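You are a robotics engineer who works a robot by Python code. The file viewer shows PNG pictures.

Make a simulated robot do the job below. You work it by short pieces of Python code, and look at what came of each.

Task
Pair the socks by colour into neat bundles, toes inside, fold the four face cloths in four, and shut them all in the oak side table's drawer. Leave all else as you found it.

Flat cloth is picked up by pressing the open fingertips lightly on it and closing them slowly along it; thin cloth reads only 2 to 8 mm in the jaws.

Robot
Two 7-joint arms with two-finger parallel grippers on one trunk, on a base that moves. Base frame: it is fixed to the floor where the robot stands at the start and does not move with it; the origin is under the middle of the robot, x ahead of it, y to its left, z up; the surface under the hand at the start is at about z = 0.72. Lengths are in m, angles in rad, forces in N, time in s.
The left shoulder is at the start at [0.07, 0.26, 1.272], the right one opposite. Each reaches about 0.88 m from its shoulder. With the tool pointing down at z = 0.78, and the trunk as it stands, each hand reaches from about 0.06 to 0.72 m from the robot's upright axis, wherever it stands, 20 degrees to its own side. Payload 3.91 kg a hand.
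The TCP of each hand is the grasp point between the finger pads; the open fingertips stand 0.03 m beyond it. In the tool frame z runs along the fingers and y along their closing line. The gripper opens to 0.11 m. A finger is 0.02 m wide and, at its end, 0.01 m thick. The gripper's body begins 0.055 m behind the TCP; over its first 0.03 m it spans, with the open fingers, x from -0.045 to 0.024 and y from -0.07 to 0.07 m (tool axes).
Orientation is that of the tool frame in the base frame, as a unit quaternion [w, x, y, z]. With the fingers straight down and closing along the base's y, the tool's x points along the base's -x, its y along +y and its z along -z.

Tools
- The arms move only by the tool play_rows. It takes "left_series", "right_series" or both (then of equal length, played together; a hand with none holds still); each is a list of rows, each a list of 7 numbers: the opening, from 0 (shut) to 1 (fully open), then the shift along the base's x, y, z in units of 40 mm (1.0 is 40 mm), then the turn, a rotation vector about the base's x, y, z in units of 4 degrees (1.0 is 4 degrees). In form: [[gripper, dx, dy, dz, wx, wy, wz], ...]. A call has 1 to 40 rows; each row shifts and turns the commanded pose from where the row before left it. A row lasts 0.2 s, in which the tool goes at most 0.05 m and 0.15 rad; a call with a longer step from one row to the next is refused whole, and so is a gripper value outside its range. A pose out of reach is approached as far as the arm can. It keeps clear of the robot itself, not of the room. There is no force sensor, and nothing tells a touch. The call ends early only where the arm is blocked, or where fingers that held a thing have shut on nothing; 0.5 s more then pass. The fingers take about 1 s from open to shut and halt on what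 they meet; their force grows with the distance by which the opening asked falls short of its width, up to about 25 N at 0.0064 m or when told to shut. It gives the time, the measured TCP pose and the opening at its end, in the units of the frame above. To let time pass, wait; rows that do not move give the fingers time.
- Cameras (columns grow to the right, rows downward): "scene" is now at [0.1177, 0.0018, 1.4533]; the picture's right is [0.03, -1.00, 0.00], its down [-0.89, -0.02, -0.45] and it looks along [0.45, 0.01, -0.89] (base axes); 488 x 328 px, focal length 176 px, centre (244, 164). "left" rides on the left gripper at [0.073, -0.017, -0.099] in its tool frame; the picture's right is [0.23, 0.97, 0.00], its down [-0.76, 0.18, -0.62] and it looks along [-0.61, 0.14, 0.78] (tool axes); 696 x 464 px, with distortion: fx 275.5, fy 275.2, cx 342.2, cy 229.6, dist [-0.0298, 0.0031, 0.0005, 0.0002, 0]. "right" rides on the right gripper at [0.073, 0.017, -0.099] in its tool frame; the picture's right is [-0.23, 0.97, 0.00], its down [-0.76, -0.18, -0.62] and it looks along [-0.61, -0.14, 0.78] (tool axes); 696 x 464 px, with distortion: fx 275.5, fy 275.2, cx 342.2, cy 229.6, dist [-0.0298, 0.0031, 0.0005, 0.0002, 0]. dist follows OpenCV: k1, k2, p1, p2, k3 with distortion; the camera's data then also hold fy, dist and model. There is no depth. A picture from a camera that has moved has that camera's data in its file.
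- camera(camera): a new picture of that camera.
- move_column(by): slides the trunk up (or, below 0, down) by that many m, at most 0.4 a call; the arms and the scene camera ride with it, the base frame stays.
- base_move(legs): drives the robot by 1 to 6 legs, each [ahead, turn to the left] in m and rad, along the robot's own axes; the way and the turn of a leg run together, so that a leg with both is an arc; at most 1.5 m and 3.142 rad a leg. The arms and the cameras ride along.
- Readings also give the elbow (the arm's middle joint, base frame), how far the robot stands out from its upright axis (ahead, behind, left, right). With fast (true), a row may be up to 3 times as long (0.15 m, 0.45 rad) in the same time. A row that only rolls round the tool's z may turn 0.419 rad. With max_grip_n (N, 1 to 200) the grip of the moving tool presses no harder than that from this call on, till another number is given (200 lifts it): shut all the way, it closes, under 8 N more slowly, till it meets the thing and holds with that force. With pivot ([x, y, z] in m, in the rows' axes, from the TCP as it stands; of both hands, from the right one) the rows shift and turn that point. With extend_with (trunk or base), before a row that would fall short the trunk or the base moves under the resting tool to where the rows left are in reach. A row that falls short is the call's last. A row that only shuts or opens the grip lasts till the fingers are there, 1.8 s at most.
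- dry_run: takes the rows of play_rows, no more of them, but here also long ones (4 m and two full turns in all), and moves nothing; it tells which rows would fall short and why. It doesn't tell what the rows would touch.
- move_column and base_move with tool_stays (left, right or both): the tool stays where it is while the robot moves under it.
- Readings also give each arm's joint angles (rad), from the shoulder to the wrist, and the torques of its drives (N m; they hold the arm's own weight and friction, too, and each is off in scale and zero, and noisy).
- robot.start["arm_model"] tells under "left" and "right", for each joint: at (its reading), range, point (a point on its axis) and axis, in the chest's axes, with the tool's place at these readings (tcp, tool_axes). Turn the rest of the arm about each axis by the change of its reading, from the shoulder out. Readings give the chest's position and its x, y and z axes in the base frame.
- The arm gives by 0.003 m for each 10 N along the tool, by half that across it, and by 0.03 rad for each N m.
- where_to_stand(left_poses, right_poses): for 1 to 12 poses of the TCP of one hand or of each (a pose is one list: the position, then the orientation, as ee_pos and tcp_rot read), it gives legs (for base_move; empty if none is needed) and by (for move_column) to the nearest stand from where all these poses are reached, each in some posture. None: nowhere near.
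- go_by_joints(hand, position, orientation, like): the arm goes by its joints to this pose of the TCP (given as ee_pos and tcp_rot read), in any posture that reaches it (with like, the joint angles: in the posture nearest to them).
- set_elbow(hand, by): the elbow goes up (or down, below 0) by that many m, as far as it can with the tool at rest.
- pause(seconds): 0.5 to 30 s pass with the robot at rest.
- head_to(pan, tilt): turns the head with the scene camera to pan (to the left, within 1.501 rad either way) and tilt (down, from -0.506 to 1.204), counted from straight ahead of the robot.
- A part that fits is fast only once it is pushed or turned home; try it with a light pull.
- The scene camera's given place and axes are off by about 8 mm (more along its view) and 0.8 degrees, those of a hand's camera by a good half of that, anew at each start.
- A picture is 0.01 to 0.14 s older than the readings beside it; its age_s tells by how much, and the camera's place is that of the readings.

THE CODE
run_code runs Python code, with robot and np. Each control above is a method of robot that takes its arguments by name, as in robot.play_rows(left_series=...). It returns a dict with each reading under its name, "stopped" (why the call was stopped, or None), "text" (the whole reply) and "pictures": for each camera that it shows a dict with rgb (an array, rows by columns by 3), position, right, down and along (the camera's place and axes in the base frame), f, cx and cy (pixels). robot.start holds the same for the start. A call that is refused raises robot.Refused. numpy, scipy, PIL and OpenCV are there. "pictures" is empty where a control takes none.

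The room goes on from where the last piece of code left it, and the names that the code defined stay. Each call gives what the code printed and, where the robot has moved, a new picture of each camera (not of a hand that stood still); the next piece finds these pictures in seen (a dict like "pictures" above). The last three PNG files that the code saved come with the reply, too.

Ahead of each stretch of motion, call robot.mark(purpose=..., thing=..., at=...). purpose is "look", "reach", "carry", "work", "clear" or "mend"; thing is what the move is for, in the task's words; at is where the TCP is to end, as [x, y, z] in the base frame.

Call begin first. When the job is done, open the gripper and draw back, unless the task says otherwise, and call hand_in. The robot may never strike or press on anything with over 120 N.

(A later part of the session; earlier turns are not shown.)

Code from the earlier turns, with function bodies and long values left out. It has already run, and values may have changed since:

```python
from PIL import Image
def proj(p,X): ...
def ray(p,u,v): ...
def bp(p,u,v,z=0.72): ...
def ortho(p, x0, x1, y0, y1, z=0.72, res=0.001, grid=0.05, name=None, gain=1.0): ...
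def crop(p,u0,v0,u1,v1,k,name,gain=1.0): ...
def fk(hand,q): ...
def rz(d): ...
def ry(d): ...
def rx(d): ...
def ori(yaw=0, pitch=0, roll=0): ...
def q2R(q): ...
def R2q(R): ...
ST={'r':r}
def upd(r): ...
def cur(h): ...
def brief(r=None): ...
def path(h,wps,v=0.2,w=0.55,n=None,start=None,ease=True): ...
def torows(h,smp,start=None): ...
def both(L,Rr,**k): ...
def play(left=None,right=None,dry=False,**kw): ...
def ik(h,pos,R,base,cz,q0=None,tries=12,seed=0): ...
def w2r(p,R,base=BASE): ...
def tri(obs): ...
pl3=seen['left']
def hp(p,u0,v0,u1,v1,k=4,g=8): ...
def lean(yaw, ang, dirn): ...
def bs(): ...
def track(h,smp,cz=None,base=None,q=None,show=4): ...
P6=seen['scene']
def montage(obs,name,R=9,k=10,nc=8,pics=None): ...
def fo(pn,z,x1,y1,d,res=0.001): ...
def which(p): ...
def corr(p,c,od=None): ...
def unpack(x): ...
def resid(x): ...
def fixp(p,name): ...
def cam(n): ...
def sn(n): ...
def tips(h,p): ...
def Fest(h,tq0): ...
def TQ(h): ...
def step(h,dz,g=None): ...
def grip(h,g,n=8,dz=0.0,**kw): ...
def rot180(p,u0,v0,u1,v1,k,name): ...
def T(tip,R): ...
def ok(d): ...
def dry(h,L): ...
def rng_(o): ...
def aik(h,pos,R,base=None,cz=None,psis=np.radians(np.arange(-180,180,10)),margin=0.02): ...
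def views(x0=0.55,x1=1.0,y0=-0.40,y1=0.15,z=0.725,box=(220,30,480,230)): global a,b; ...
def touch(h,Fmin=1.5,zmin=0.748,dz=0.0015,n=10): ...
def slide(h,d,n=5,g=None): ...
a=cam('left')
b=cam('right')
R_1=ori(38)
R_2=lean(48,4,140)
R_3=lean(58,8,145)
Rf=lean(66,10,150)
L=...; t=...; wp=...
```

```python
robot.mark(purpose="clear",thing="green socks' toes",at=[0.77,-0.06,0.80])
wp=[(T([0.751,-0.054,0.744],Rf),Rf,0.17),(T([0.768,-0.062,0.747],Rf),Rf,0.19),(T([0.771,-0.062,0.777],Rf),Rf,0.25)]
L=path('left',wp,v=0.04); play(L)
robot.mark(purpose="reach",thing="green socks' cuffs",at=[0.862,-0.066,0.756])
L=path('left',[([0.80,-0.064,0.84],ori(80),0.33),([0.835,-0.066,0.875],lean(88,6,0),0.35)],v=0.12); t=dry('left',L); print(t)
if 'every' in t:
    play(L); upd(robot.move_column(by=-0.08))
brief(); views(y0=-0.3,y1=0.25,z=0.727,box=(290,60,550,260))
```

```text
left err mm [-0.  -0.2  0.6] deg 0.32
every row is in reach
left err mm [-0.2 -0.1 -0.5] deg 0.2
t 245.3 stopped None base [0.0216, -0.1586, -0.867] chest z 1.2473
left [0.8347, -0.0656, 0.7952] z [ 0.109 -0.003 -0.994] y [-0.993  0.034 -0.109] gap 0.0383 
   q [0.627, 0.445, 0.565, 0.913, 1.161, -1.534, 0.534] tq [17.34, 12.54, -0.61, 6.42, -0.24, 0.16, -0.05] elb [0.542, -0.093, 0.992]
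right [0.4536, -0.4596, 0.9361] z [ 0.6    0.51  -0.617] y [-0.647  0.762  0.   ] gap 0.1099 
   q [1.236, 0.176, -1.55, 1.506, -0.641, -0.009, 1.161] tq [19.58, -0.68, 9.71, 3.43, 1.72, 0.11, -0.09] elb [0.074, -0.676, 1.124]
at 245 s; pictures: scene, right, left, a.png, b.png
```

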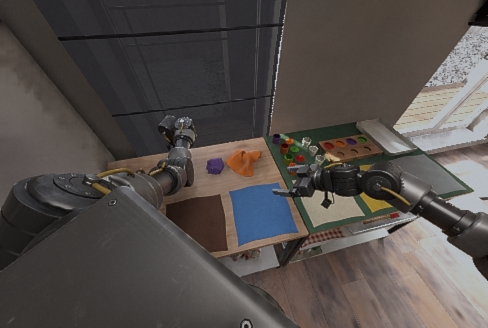

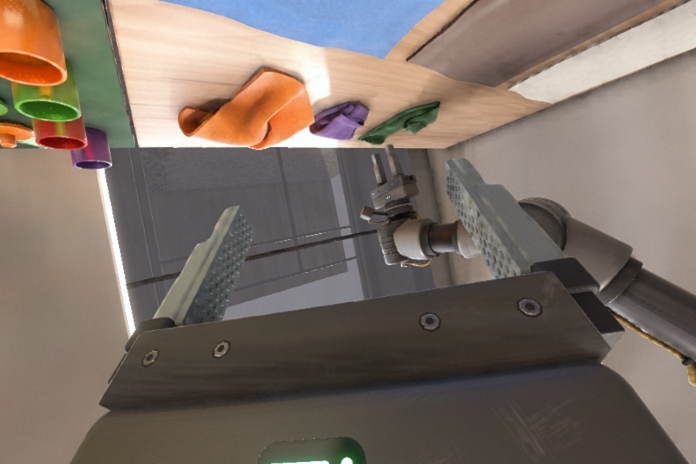

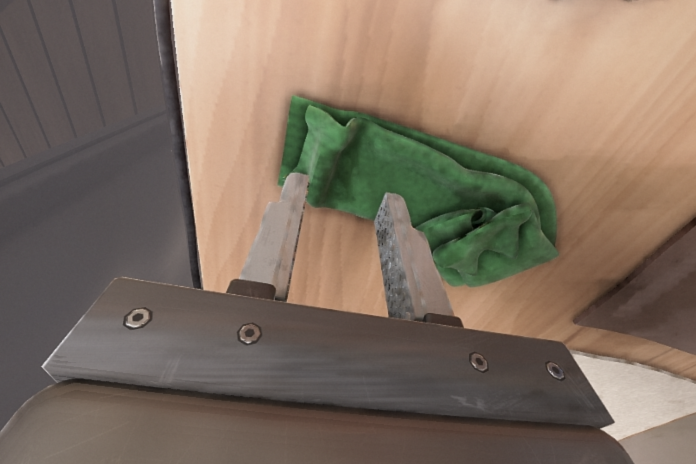

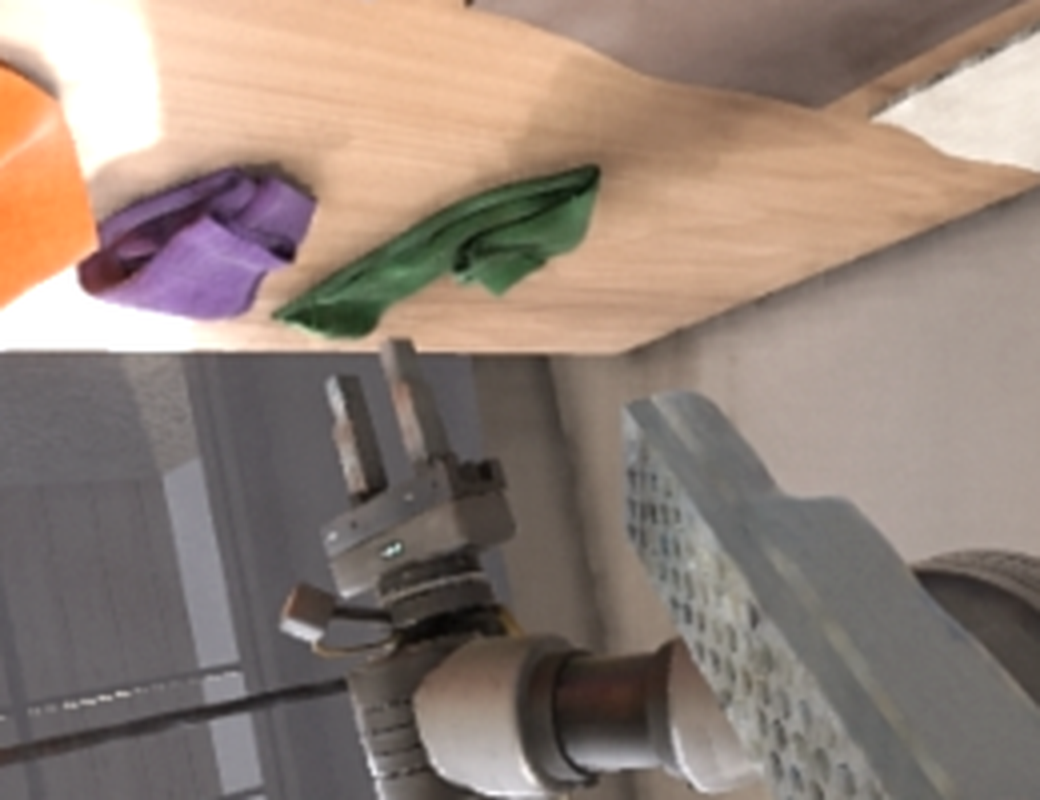

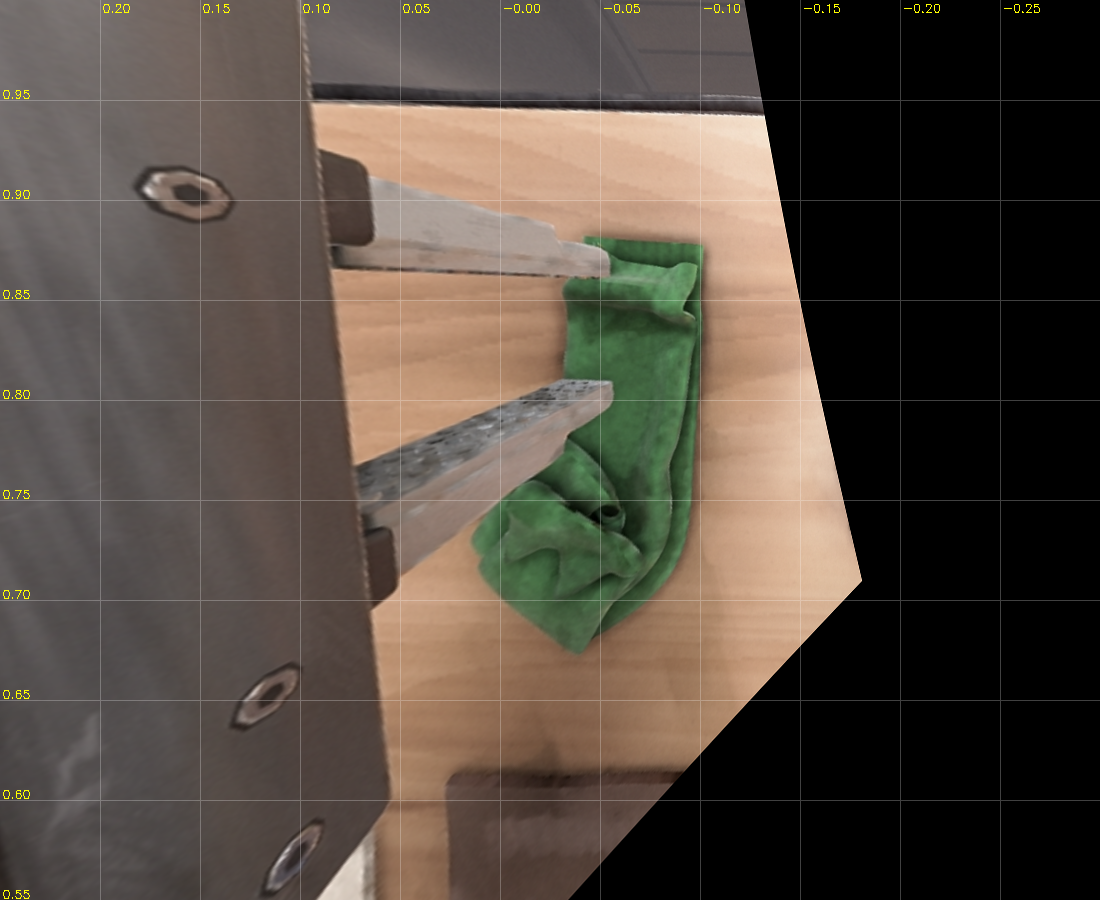

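```python
Rc=ori(86)
L=path('left',[([0.853,-0.065,0.776],Rc,0.33),([0.855,-0.065,0.7565],Rc,0.33)],v=0.06); t=dry('left',L); print(t)
if 'every' in t:
    play(L)
    robot.mark(purpose="work",thing="green socks' cuffs",at=[0.715,-0.035,0.775])
    grip('left',0,n=5); print(ST['r']['left_finger_gap'])
    if ST['r']['left_finger_gap']>0.002:
        Ra_,Rb_,Rc_=lean(82,10,-10),lean(72,22,-18),lean(65,35,-22)
        wp=[(T([0.838,-0.062,0.762],Ra_),Ra_),(T([0.790,-0.052,0.792],Rb_),Rb_),(T([0.752,-0.040,0.780],Rc_),Rc_),(T([0.732,-0.033,0.756],Rc_),Rc_)]
        L=path('left',wp,v=0.07,w=0.5); t=dry('left',L); print(t)
        if 'every' in t: play(L)
brief(); views(y0=-0.3,y1=0.25,z=0.735,box=(290,60,550,260))
```

```text
every row is in reach
left err mm [-0.7 -0.9 -0.5] deg 0.21
0.007
every row is in reach
left err mm [-0.2  0.2  0.4] deg 0.26
t 257.1 stopped None base [0.0216, -0.1586, -0.867] chest z 1.2473
left [0.7158, -0.0264, 0.781] z [ 0.532 -0.219 -0.818] y [-0.737  0.355 -0.575] gap 0.0065 
   q [0.625, -0.047, 1.501, 1.796, 0.805, -1.454, -0.401] tq [13.24, 6.13, -5.22, 5.39, -0.8, -0.17, -0.12] elb [0.421, -0.204, 0.941]
right [0.4539, -0.4596, 0.9353] z [ 0.599  0.512 -0.616] y [-0.65   0.76   0.001] gap 0.1099 
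   q [1.236, 0.176, -1.55, 1.504, -0.641, -0.009, 1.161] tq [19.66, -0.1, 9.99, 3.51, 1.64, 0.05, -0.01] elb [0.074, -0.676, 1.124]
at 257 s; pictures: scene, left, a.png, b.png
```

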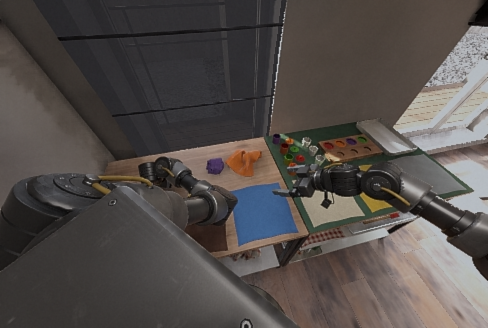

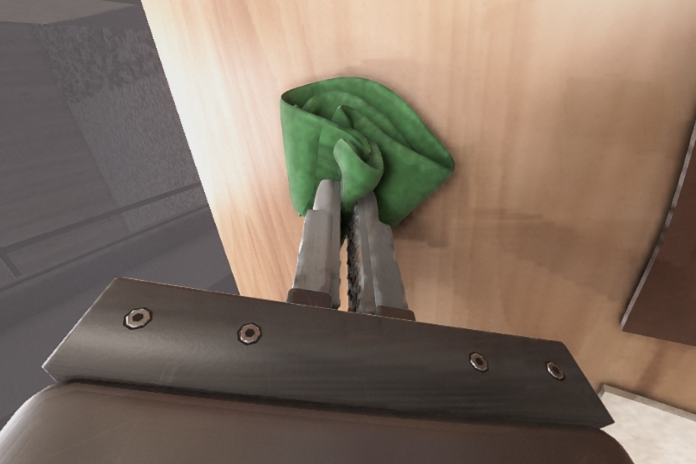

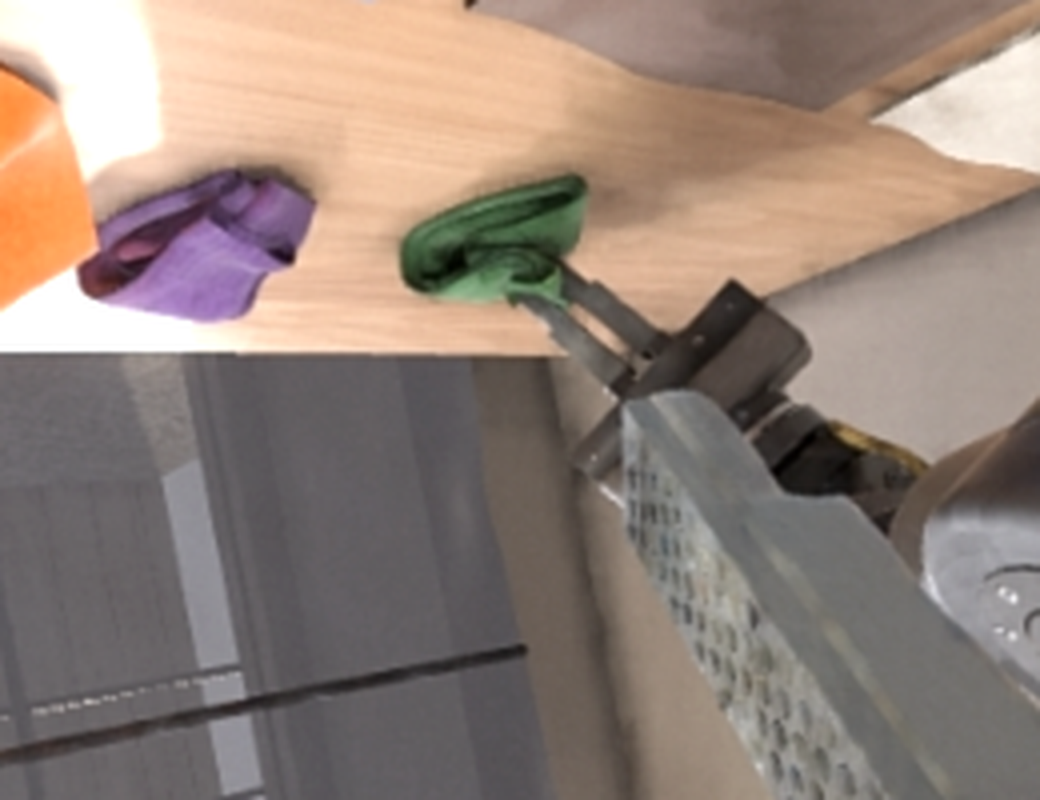

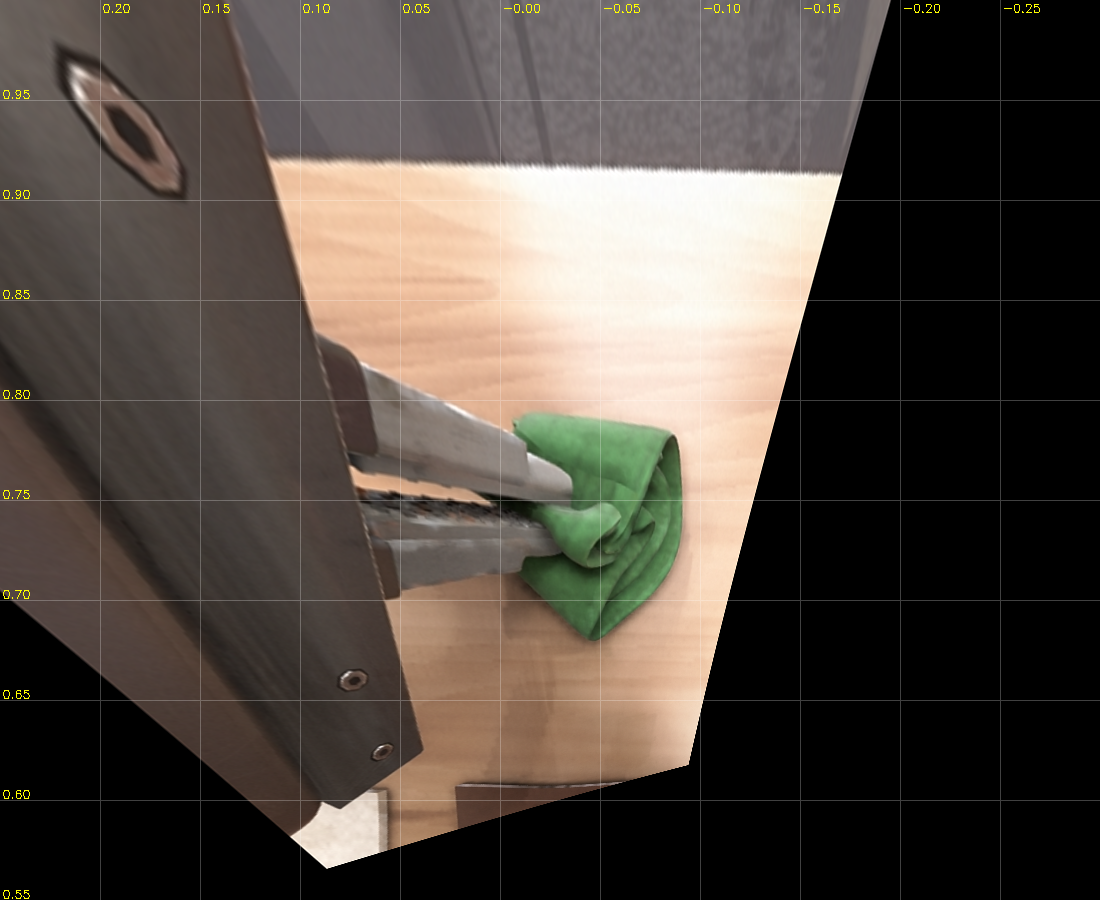

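```python
play(path('left',[(T([0.722,-0.031,0.743],Rc_),Rc_)],v=0.04))
robot.mark(purpose="clear",thing="green socks",at=[0.69,-0.02,0.85])
wp=[(T([0.719,-0.030,0.750],Rc_),Rc_,0.20),(T([0.712,-0.027,0.753],Rc_),Rc_,0.22),(T([0.686,-0.017,0.753],Rc_),Rc_,0.22),(T([0.684,-0.016,0.785],Rc_),Rc_,0.25),([0.69,-0.02,0.85],lean(60,30,-15),0.3)]
L=path('left',wp,v=0.06); t=dry('left',L); print(t)
if 'every' in t:
    play(L); brief(); views(y0=-0.3,y1=0.25,z=0.735,box=(290,60,550,260))
```

```text
left err mm [ 0.9 -0.   0.2] deg 0.3
every row is in reach
left err mm [-0.1  0.2 -0.2] deg 0.53
t 261.5 stopped None base [0.0216, -0.1586, -0.867] chest z 1.2469
left [0.6899, -0.0198, 0.8498] z [ 0.476 -0.124 -0.87 ] y [-0.746  0.467 -0.475] gap 0.0316 
   q [0.099, 0.087, 0.853, 2.053, 0.757, -1.726, 0.326] tq [7.61, 8.58, 0.2, 6.68, -0.33, 0.25, -0.09] elb [0.345, -0.05, 0.876]
right [0.4542, -0.4598, 0.935] z [ 0.599  0.511 -0.616] y [-0.648  0.762  0.002] gap 0.1099 
   q [1.236, 0.176, -1.55, 1.504, -0.641, -0.009, 1.161] tq [19.79, 0.1, 10.13, 3.95, 1.61, 0.06, 0.02] elb [0.075, -0.676, 1.123]
at 261 s; pictures: scene, left, a.png, b.png
```

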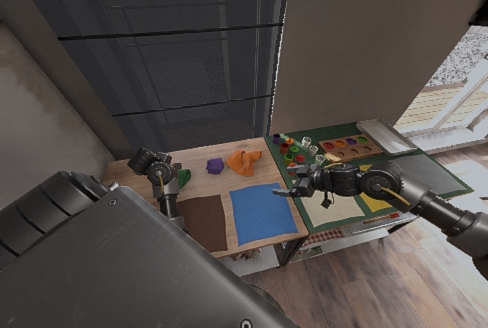

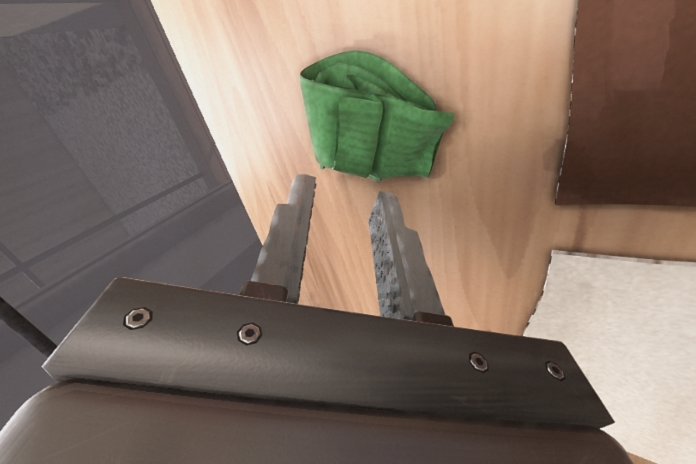

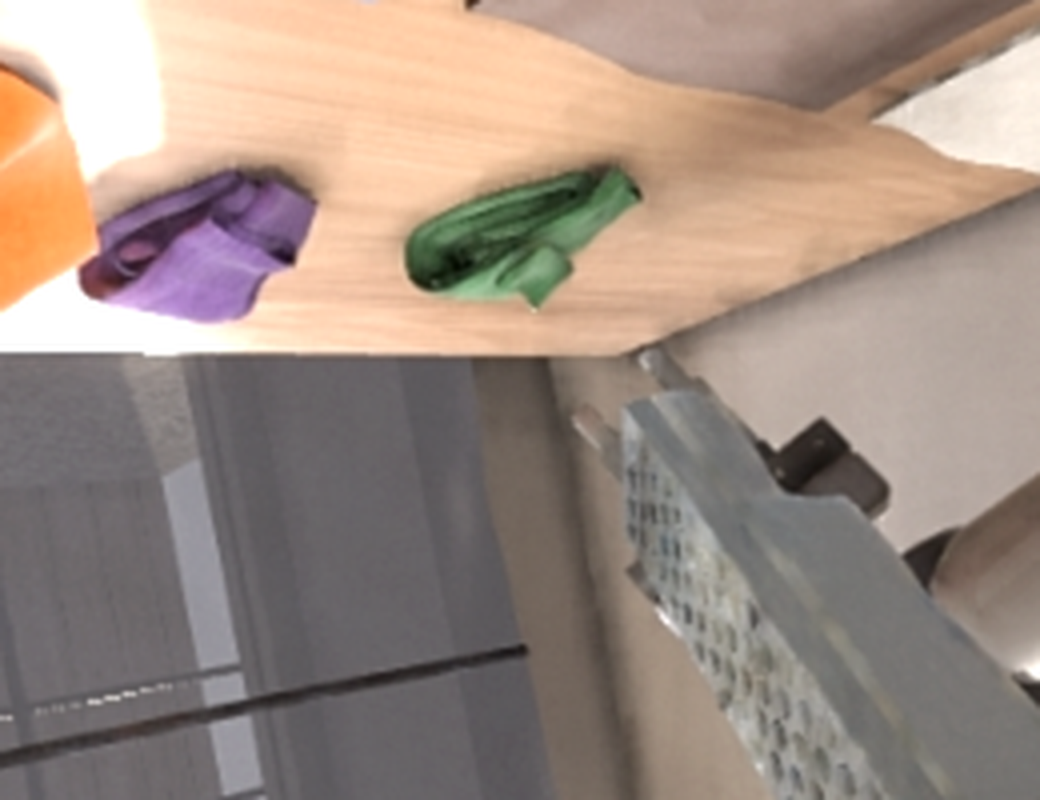

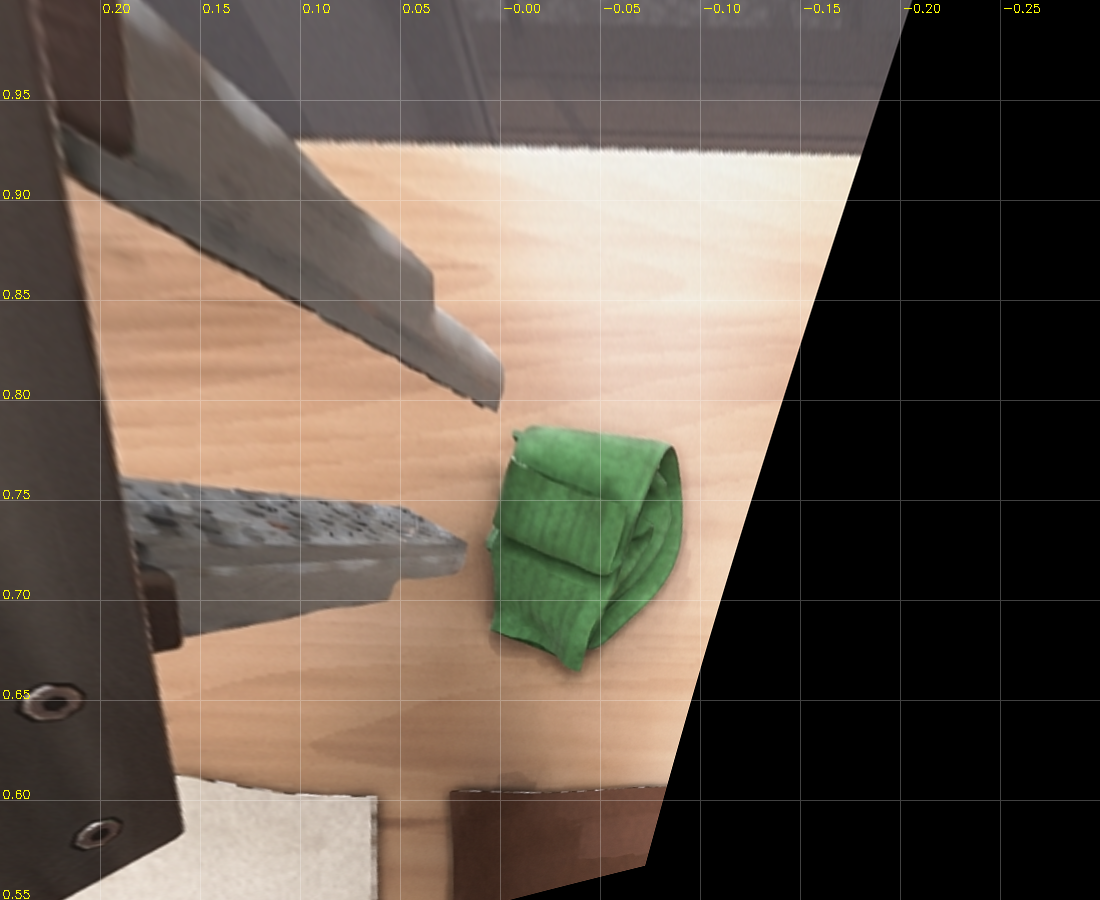

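```python
crop(a,280,35,475,200,6,'a.png',1.15); crop(b,380,90,470,150,12,'b.png',1.3)
print(tri([(a,338,96),(b,414.5,131)]),tri([(a,383,101),(b,425,121.5)]),tri([(a,335,170),(b,424,137)]))
```

```text
(array([ 0.72939933, -0.06610052,  0.76174103]), [array([1.1, 0.3]), array([-0.3,  0.3])]) (array([ 0.70487781, -0.05693658,  0.75076986]), [array([-0.9, -0.3]), array([ 0.3, -0.2])]) (array([ 0.74627914, -0.01673514,  0.76584783]), [array([-0.7, -0.2]), array([ 0.2, -0.2])])
at 261 s; pictures: a.png, b.png
```

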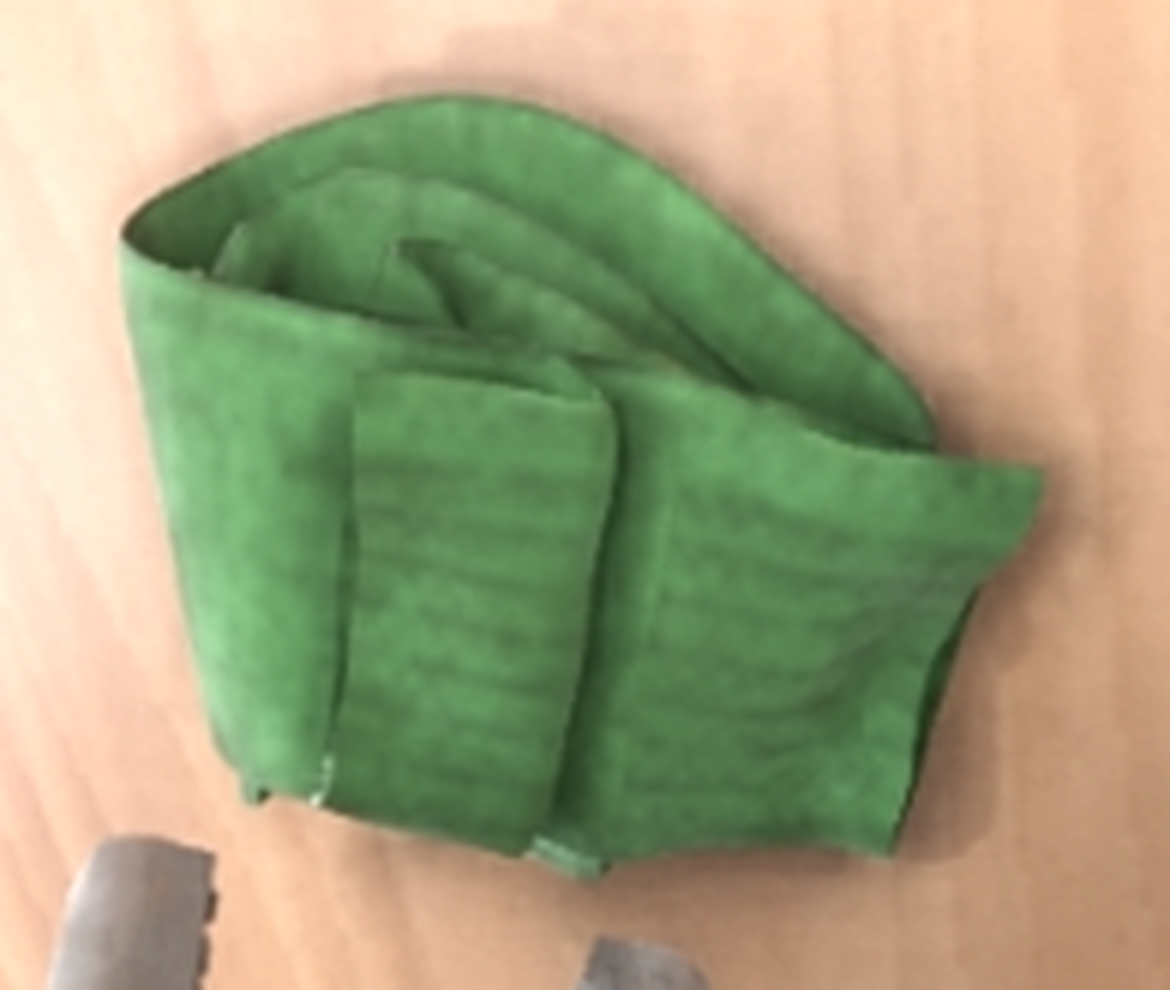

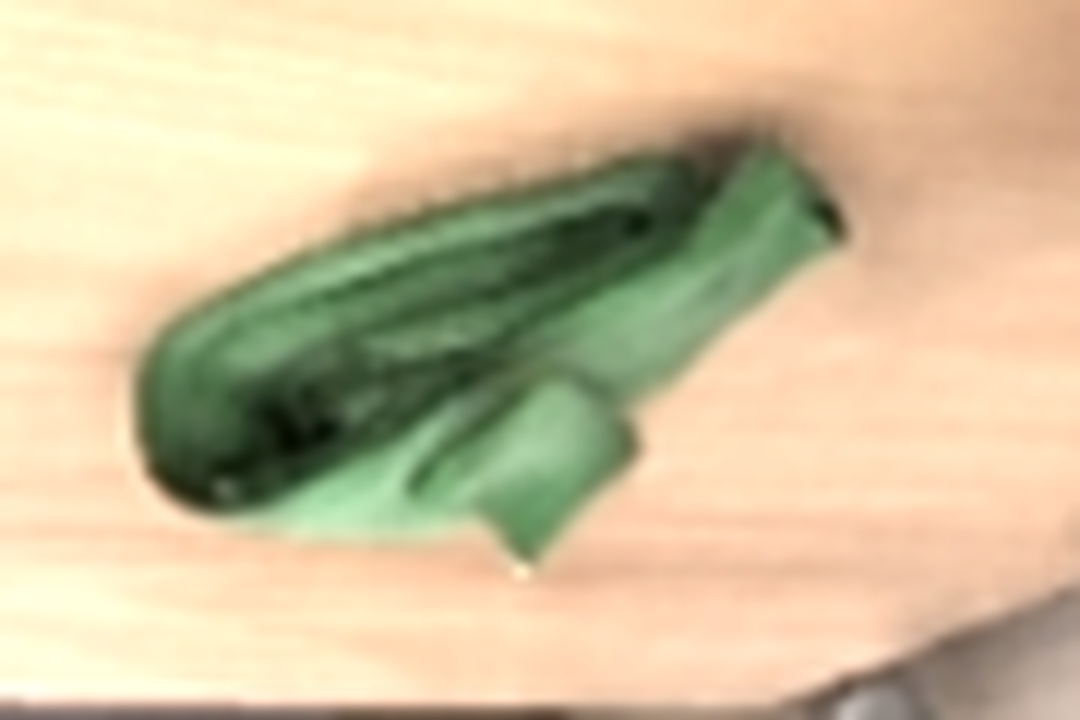

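```python
Rv=lean(70,8,-20)
wp=[(T([0.755,-0.046,0.785],Rv),Rv,0.0),(T([0.760,-0.049,0.754],Rv),Rv,0)]
wp2=[(T([0.728,-0.037,0.755],Rv),Rv,0),(T([0.700,-0.027,0.756],Rv),Rv,0),(T([0.678,-0.019,0.747],Rv),Rv,0),(T([0.672,-0.017,0.775],Rv),Rv,0),([0.68,-0.02,0.85],lean(60,25,-15),0.0)]
L=path('left',wp,v=0.08); L2=path('left',wp2,v=0.06,start=L[-1][:2])
L=[(p,R,(g if g>0.13 else 0)) for p,R,g in L]; L2=[(p,R,0) for p,R,g in L2]
t=dry('left',L+L2); print(t,len(L+L2))
if 'every' in t:
    robot.mark(purpose="work",thing="green socks' cuffs",at=[0.675,-0.018,0.777])
    play(L+L2); brief(); views(y0=-0.3,y1=0.25,z=0.735,box=(290,60,550,260))
```

```text
every row is in reach 25
left err mm [ 0.2  0.7 -0.2] deg 0.27
t 266.9 stopped None base [0.0216, -0.1586, -0.867] chest z 1.2469
left [0.6802, -0.0193, 0.8498] z [ 0.411 -0.111 -0.905] y [-0.778  0.474 -0.412] gap 0.0 
   q [0.019, 0.155, 0.763, 2.061, 0.757, -1.805, 0.457] tq [6.5, 9.47, 1.15, 6.29, -0.22, 0.36, -0.04] elb [0.345, -0.014, 0.877]
right [0.4542, -0.4597, 0.9351] z [ 0.599  0.512 -0.616] y [-0.65   0.76   0.001] gap 0.1099 
   q [1.236, 0.176, -1.55, 1.504, -0.641, -0.009, 1.161] tq [19.74, -0.14, 10.19, 3.7, 1.61, 0.02, -0.05] elb [0.075, -0.676, 1.123]
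at 267 s; pictures: scene, left, a.png, b.png
```

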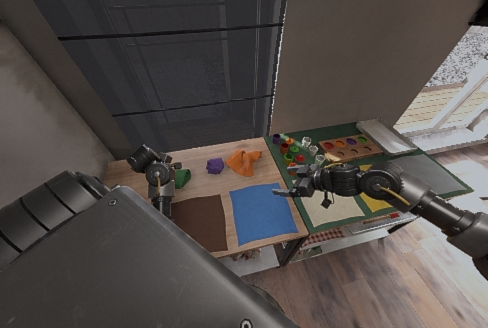

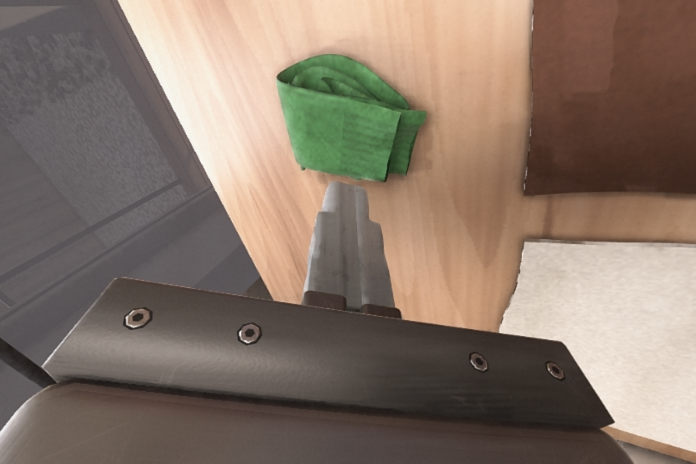

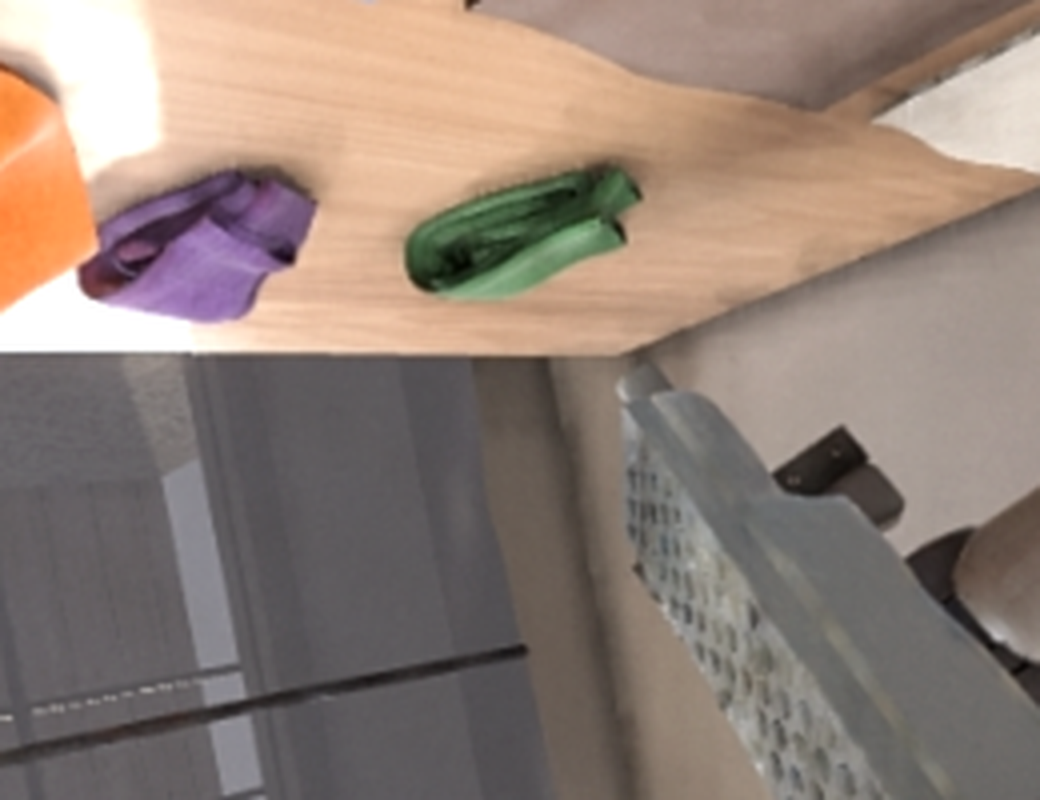

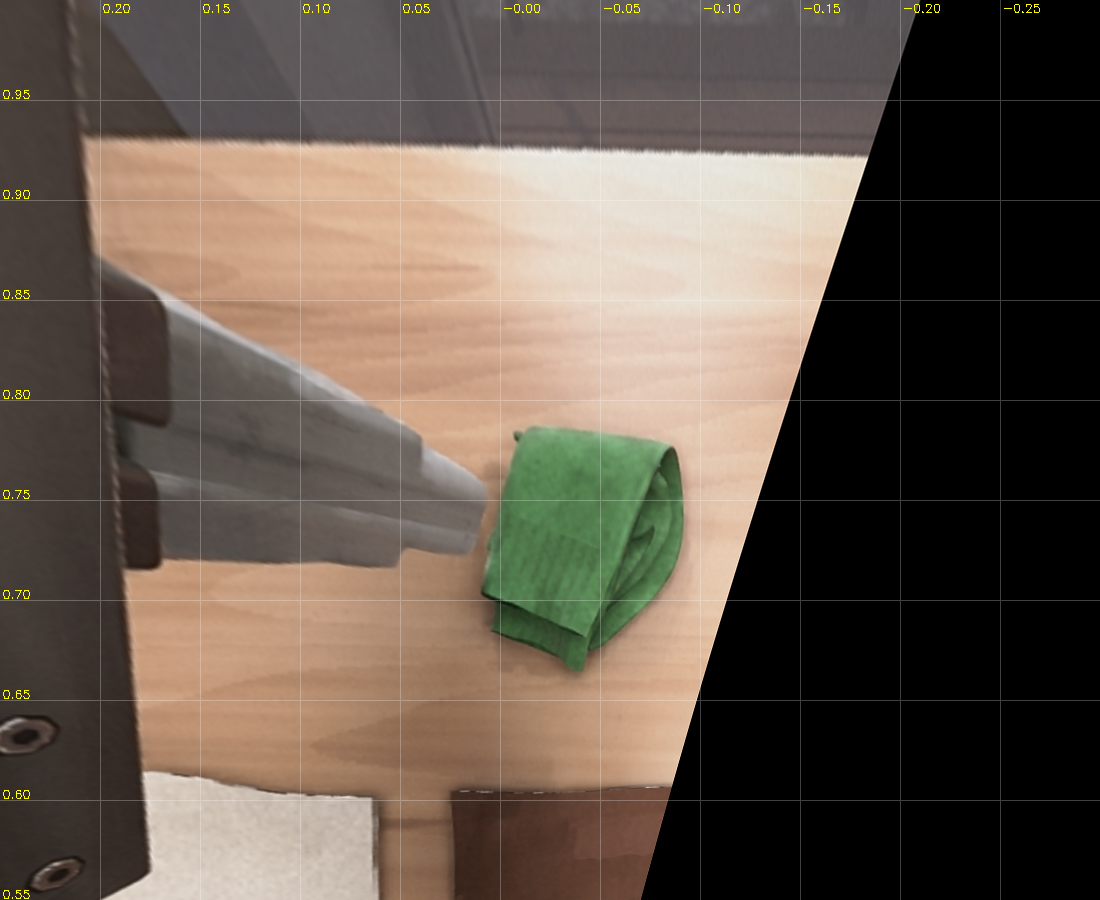

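```python
P7=cam('scene')
def hires(p,x0,x1,y0,y1,z,res=0.0007): return ortho(p,x0,x1,y0,y1,z=z,res=res,gain=1.3,grid=0.05)
Image.fromarray(np.vstack([hires(P7,0.28,0.65,-1.45,-0.2,0.725,0.0008),hires(fixp(P6,'scene'),0.28,0.65,-1.45,-0.2,0.725,0.0008)])).save('a.png')
ortho(fixp(pl3,'left'),0.28,0.65,-1.2,-0.2,z=0.7255,res=0.0007,name='b.png')
crop(pl3,0,90,310,300,5,'c.png',0.9)
```

```text
at 267 s; pictures: a.png, b.png, c.png
```

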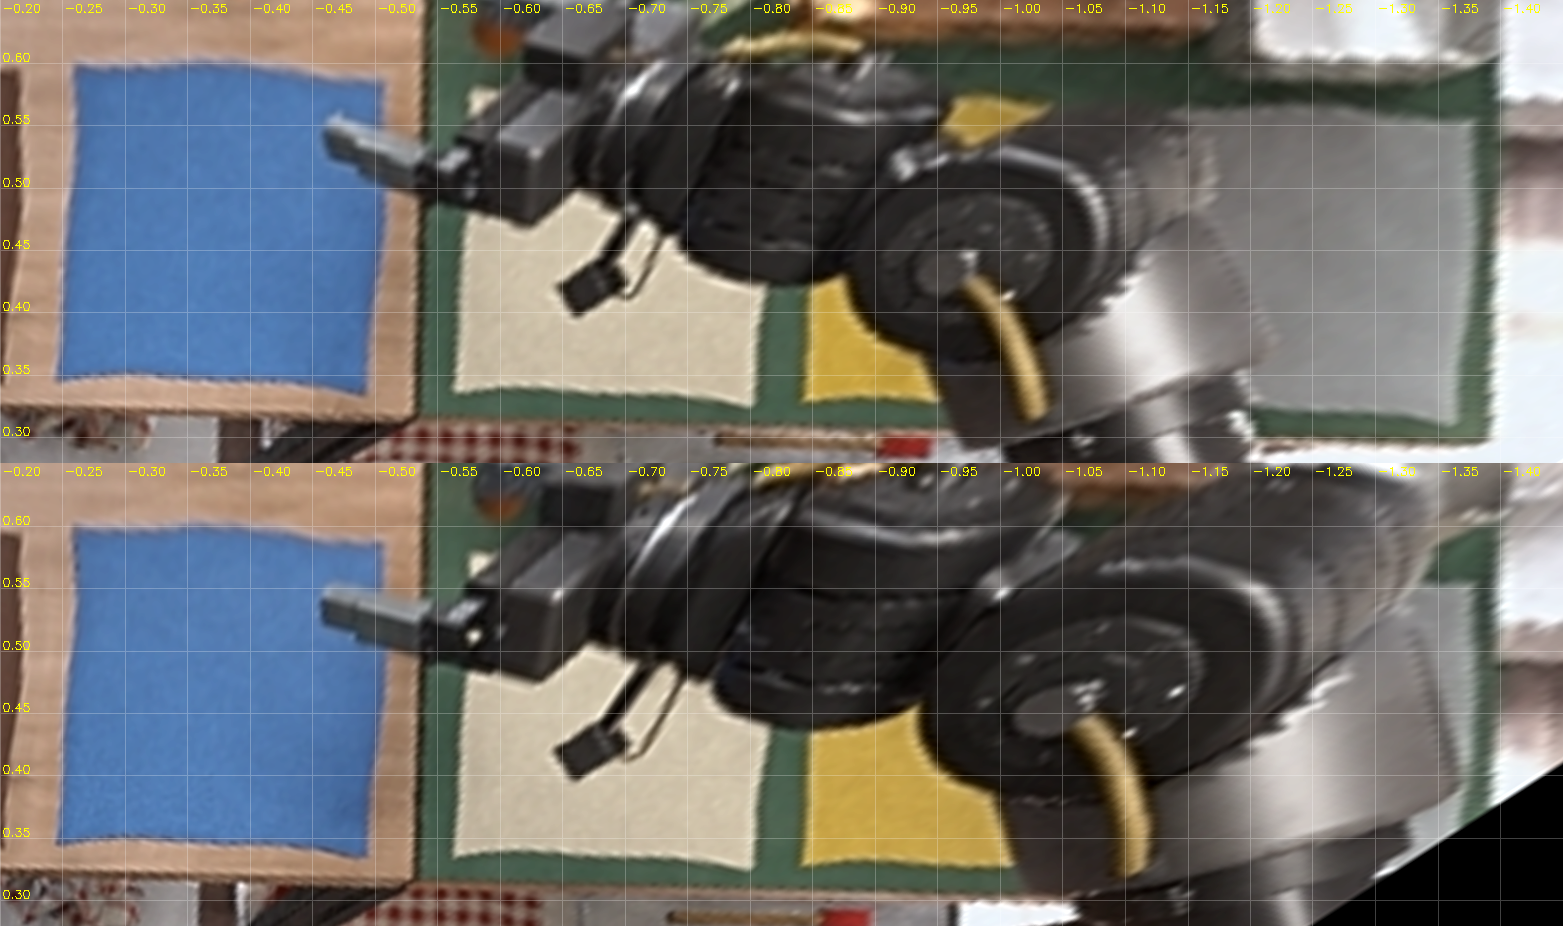

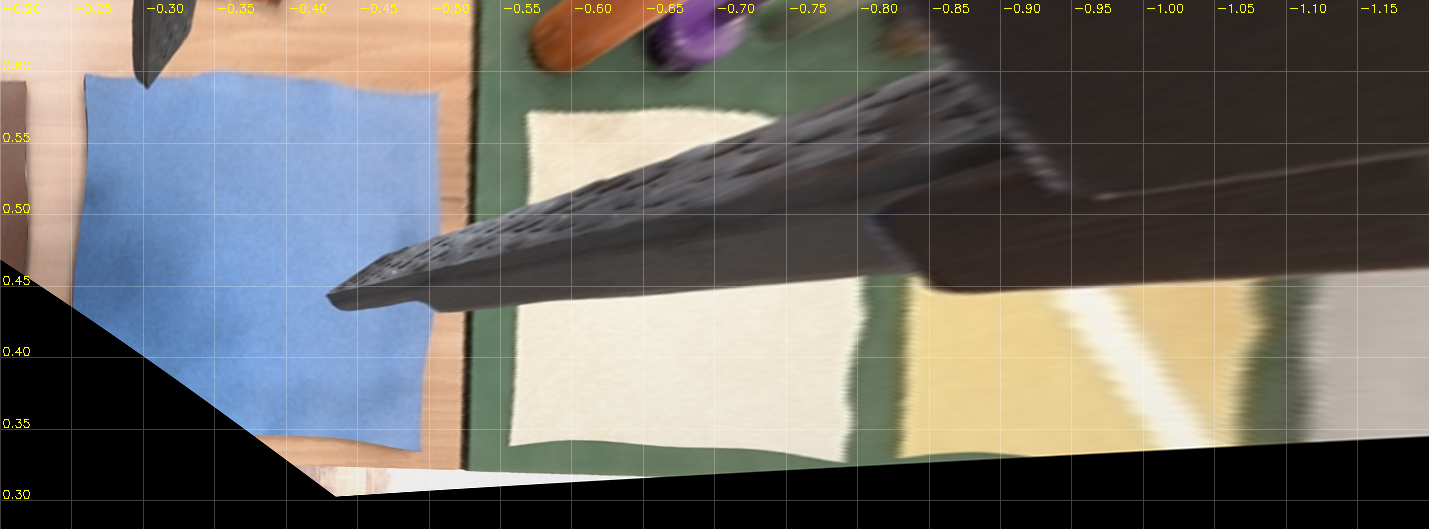

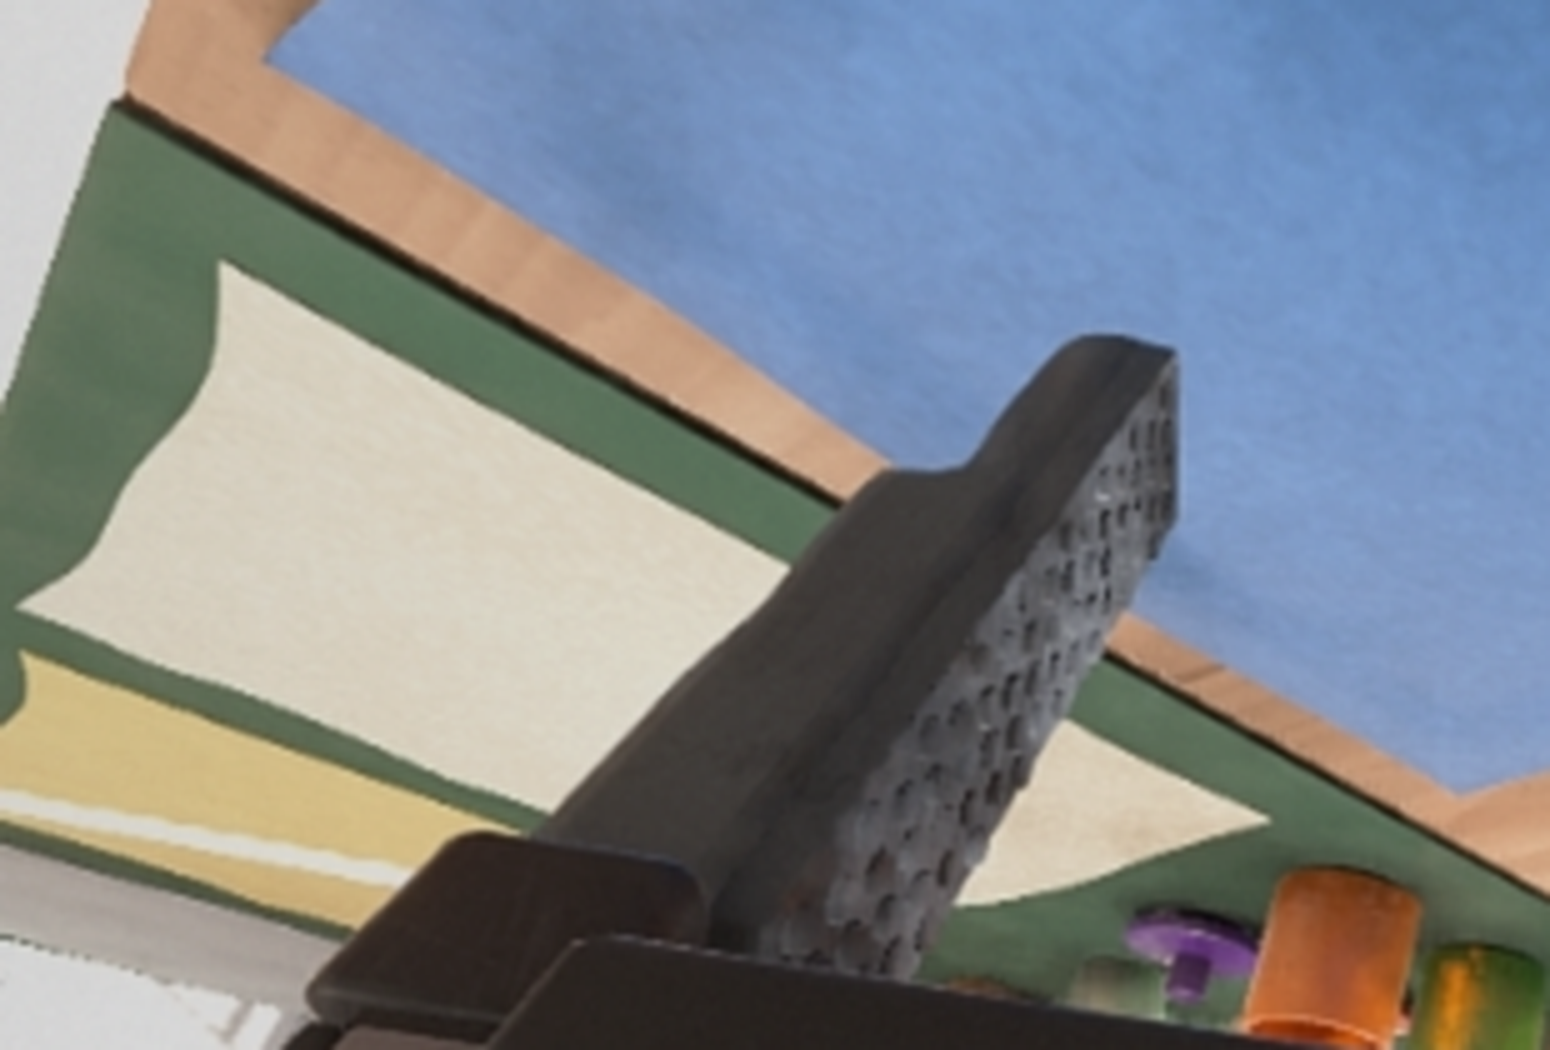

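```python
def virt(smp,base):
    # poses meant for another stand, as seen from the present one
    b=bs()[0]; A=rz(np.degrees(b[2])); Bm=rz(base[2]); M=A@Bm.T; dz=bs()[1]-(base[3] if len(base)>3 else bs()[1])
    return [(M@(p-[base[0],base[1],0])+[b[0],b[1],dz],M@R,g) for p,R,g in smp]
def fold_wps(p0,p1,yaw0,yaw1,ln=25,hmax=None,z0=0.7245,z1=0.735):
    p0=np.array(p0[:2],float); p1=np.array(p1[:2],float); d=p1-p0; D=np.linalg.norm(d); az=np.degrees(np.arctan2(-d[1],-d[0]))
    h=hmax or D*0.45; out=[]
    for s_,hh,l in ((0.10,0.36,0.1),(0.28,0.76,0.3),(0.52,1.0,0.55),(0.76,0.80,0.85),(0.92,0.42,1),(1.0,0,1)):
        R=lean(yaw0+(yaw1-yaw0)*s_,ln*l,az); xy=p0+d*s_
        out.append((T([xy[0],xy[1],(z0+(z1-z0)*s_)+h*hh*(1 if s_<1 else 0)],R),R))
    return out
def drytest(base,pL,qL,pR,qR,ln=25):
    res={}
    ser={}
    for h,p,q in (('left',pL,qL),('right',pR,qR)):
        pre=[(np.array([p[0]-0.02,p[1],0.87]),lean(88,20,0),0.3),(np.array([p[0],p[1],0.754]),ori(88),0.3)]+[(a_,b_,0.3) for a_,b_ in fold_wps(p,q,88,88,ln)]+[(T([q[0]-0.04,q[1],0.74],lean(88,ln,0)),lean(88,ln,0),0.3)]
        ser[h+'_series']=torows(h,virt(pre,base))
        print(h,[ (min(x) ,max(x)) if x else None for x in [[k for k in rng_(aik(h,a_,b_,(base[0],base[1],np.radians(base[2])),base[3])) if abs(k)<=90] for a_,b_,_ in (pre[1],pre[4],pre[-1])]])
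    print(base,robot.dry_run(**ser)['text'][:400])
for base in [(0.0216,-0.1586,-20,1.25),(-0.03,-0.098,-25,1.25),(0.0216,-0.1586,-28,1.25)]:
    drytest(base,(0.577,-0.283),(0.385,-0.271),(0.567,-0.483),(0.373,-0.471))
```

```text
left [(0, 90), (0, 20), (10, 70)]
right [(-30, 30), (-30, 90), (50, 90)]
(0.0216, -0.1586, -20, 1.25) every row is in reach
left [(-10, -10), (0, 90), (0, 70)]
right [None, (-20, 90), (-20, 90)]
(-0.03, -0.098, -25, 1.25) right hand would fall short: row 2, 8 (row 2: the arm is stretched; short by 0.028 m and 0.087 rad; another posture of the arm reaches the last pose; with extend_with the robot looks for a place from which the rows are in reach)
left [(-10, 90), None, (10, 40)]
right [(0, 0), (-20, 90), (40, 90)]
(0.0216, -0.1586, -28, 1.25) left hand would fall short: row 5 (row 5: joint 6 at its end (1 is at the shoulder); short by 0.004 m and 0.0 rad; another posture of the arm reaches the last pose; with extend_with the robot looks for a place from which the rows are in reach)
right hand would fall short: row 2 (row 2: joint 3 at its end (1 is at the shoulder); short by 0.011 m and 0.035 rad; another posture of the arm reaches the
at 267 s; pictures: scene
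```

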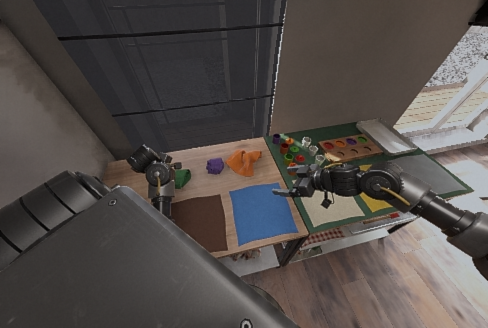

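```python
robot.mark(purpose="reach",thing="blue face cloth",at=[0.577,-0.283,0.78])
upd(robot.base_move(legs=[[0,0.518]],tool_stays='both')); upd(robot.head_to(pan=-0.1,tilt=1.0)); brief()
```

```text
t 273.7 stopped None base [0.0226, -0.1591, -0.334] chest z 1.2477
left [0.6788, -0.0124, 0.8497] z [ 0.41  -0.104 -0.906] y [-0.785  0.466 -0.408] gap 0.0 
   q [0.328, 0.079, 0.052, 1.751, 0.567, -1.66, 0.778] tq [15.83, 3.03, 0.57, 6.87, -0.26, 0.35, -0.05] elb [0.326, 0.044, 0.901]
right [0.4577, -0.4546, 0.9351] z [ 0.592  0.516 -0.618] y [-0.658  0.753 -0.001] gap 0.1099 
   q [1.094, 0.878, -1.471, 2.047, -0.503, -0.3, 1.3] tq [14.91, 5.73, 9.55, 4.2, 1.7, -0.06, -0.02] elb [0.138, -0.762, 1.129]
at 274 s; pictures: scene, right, left
```

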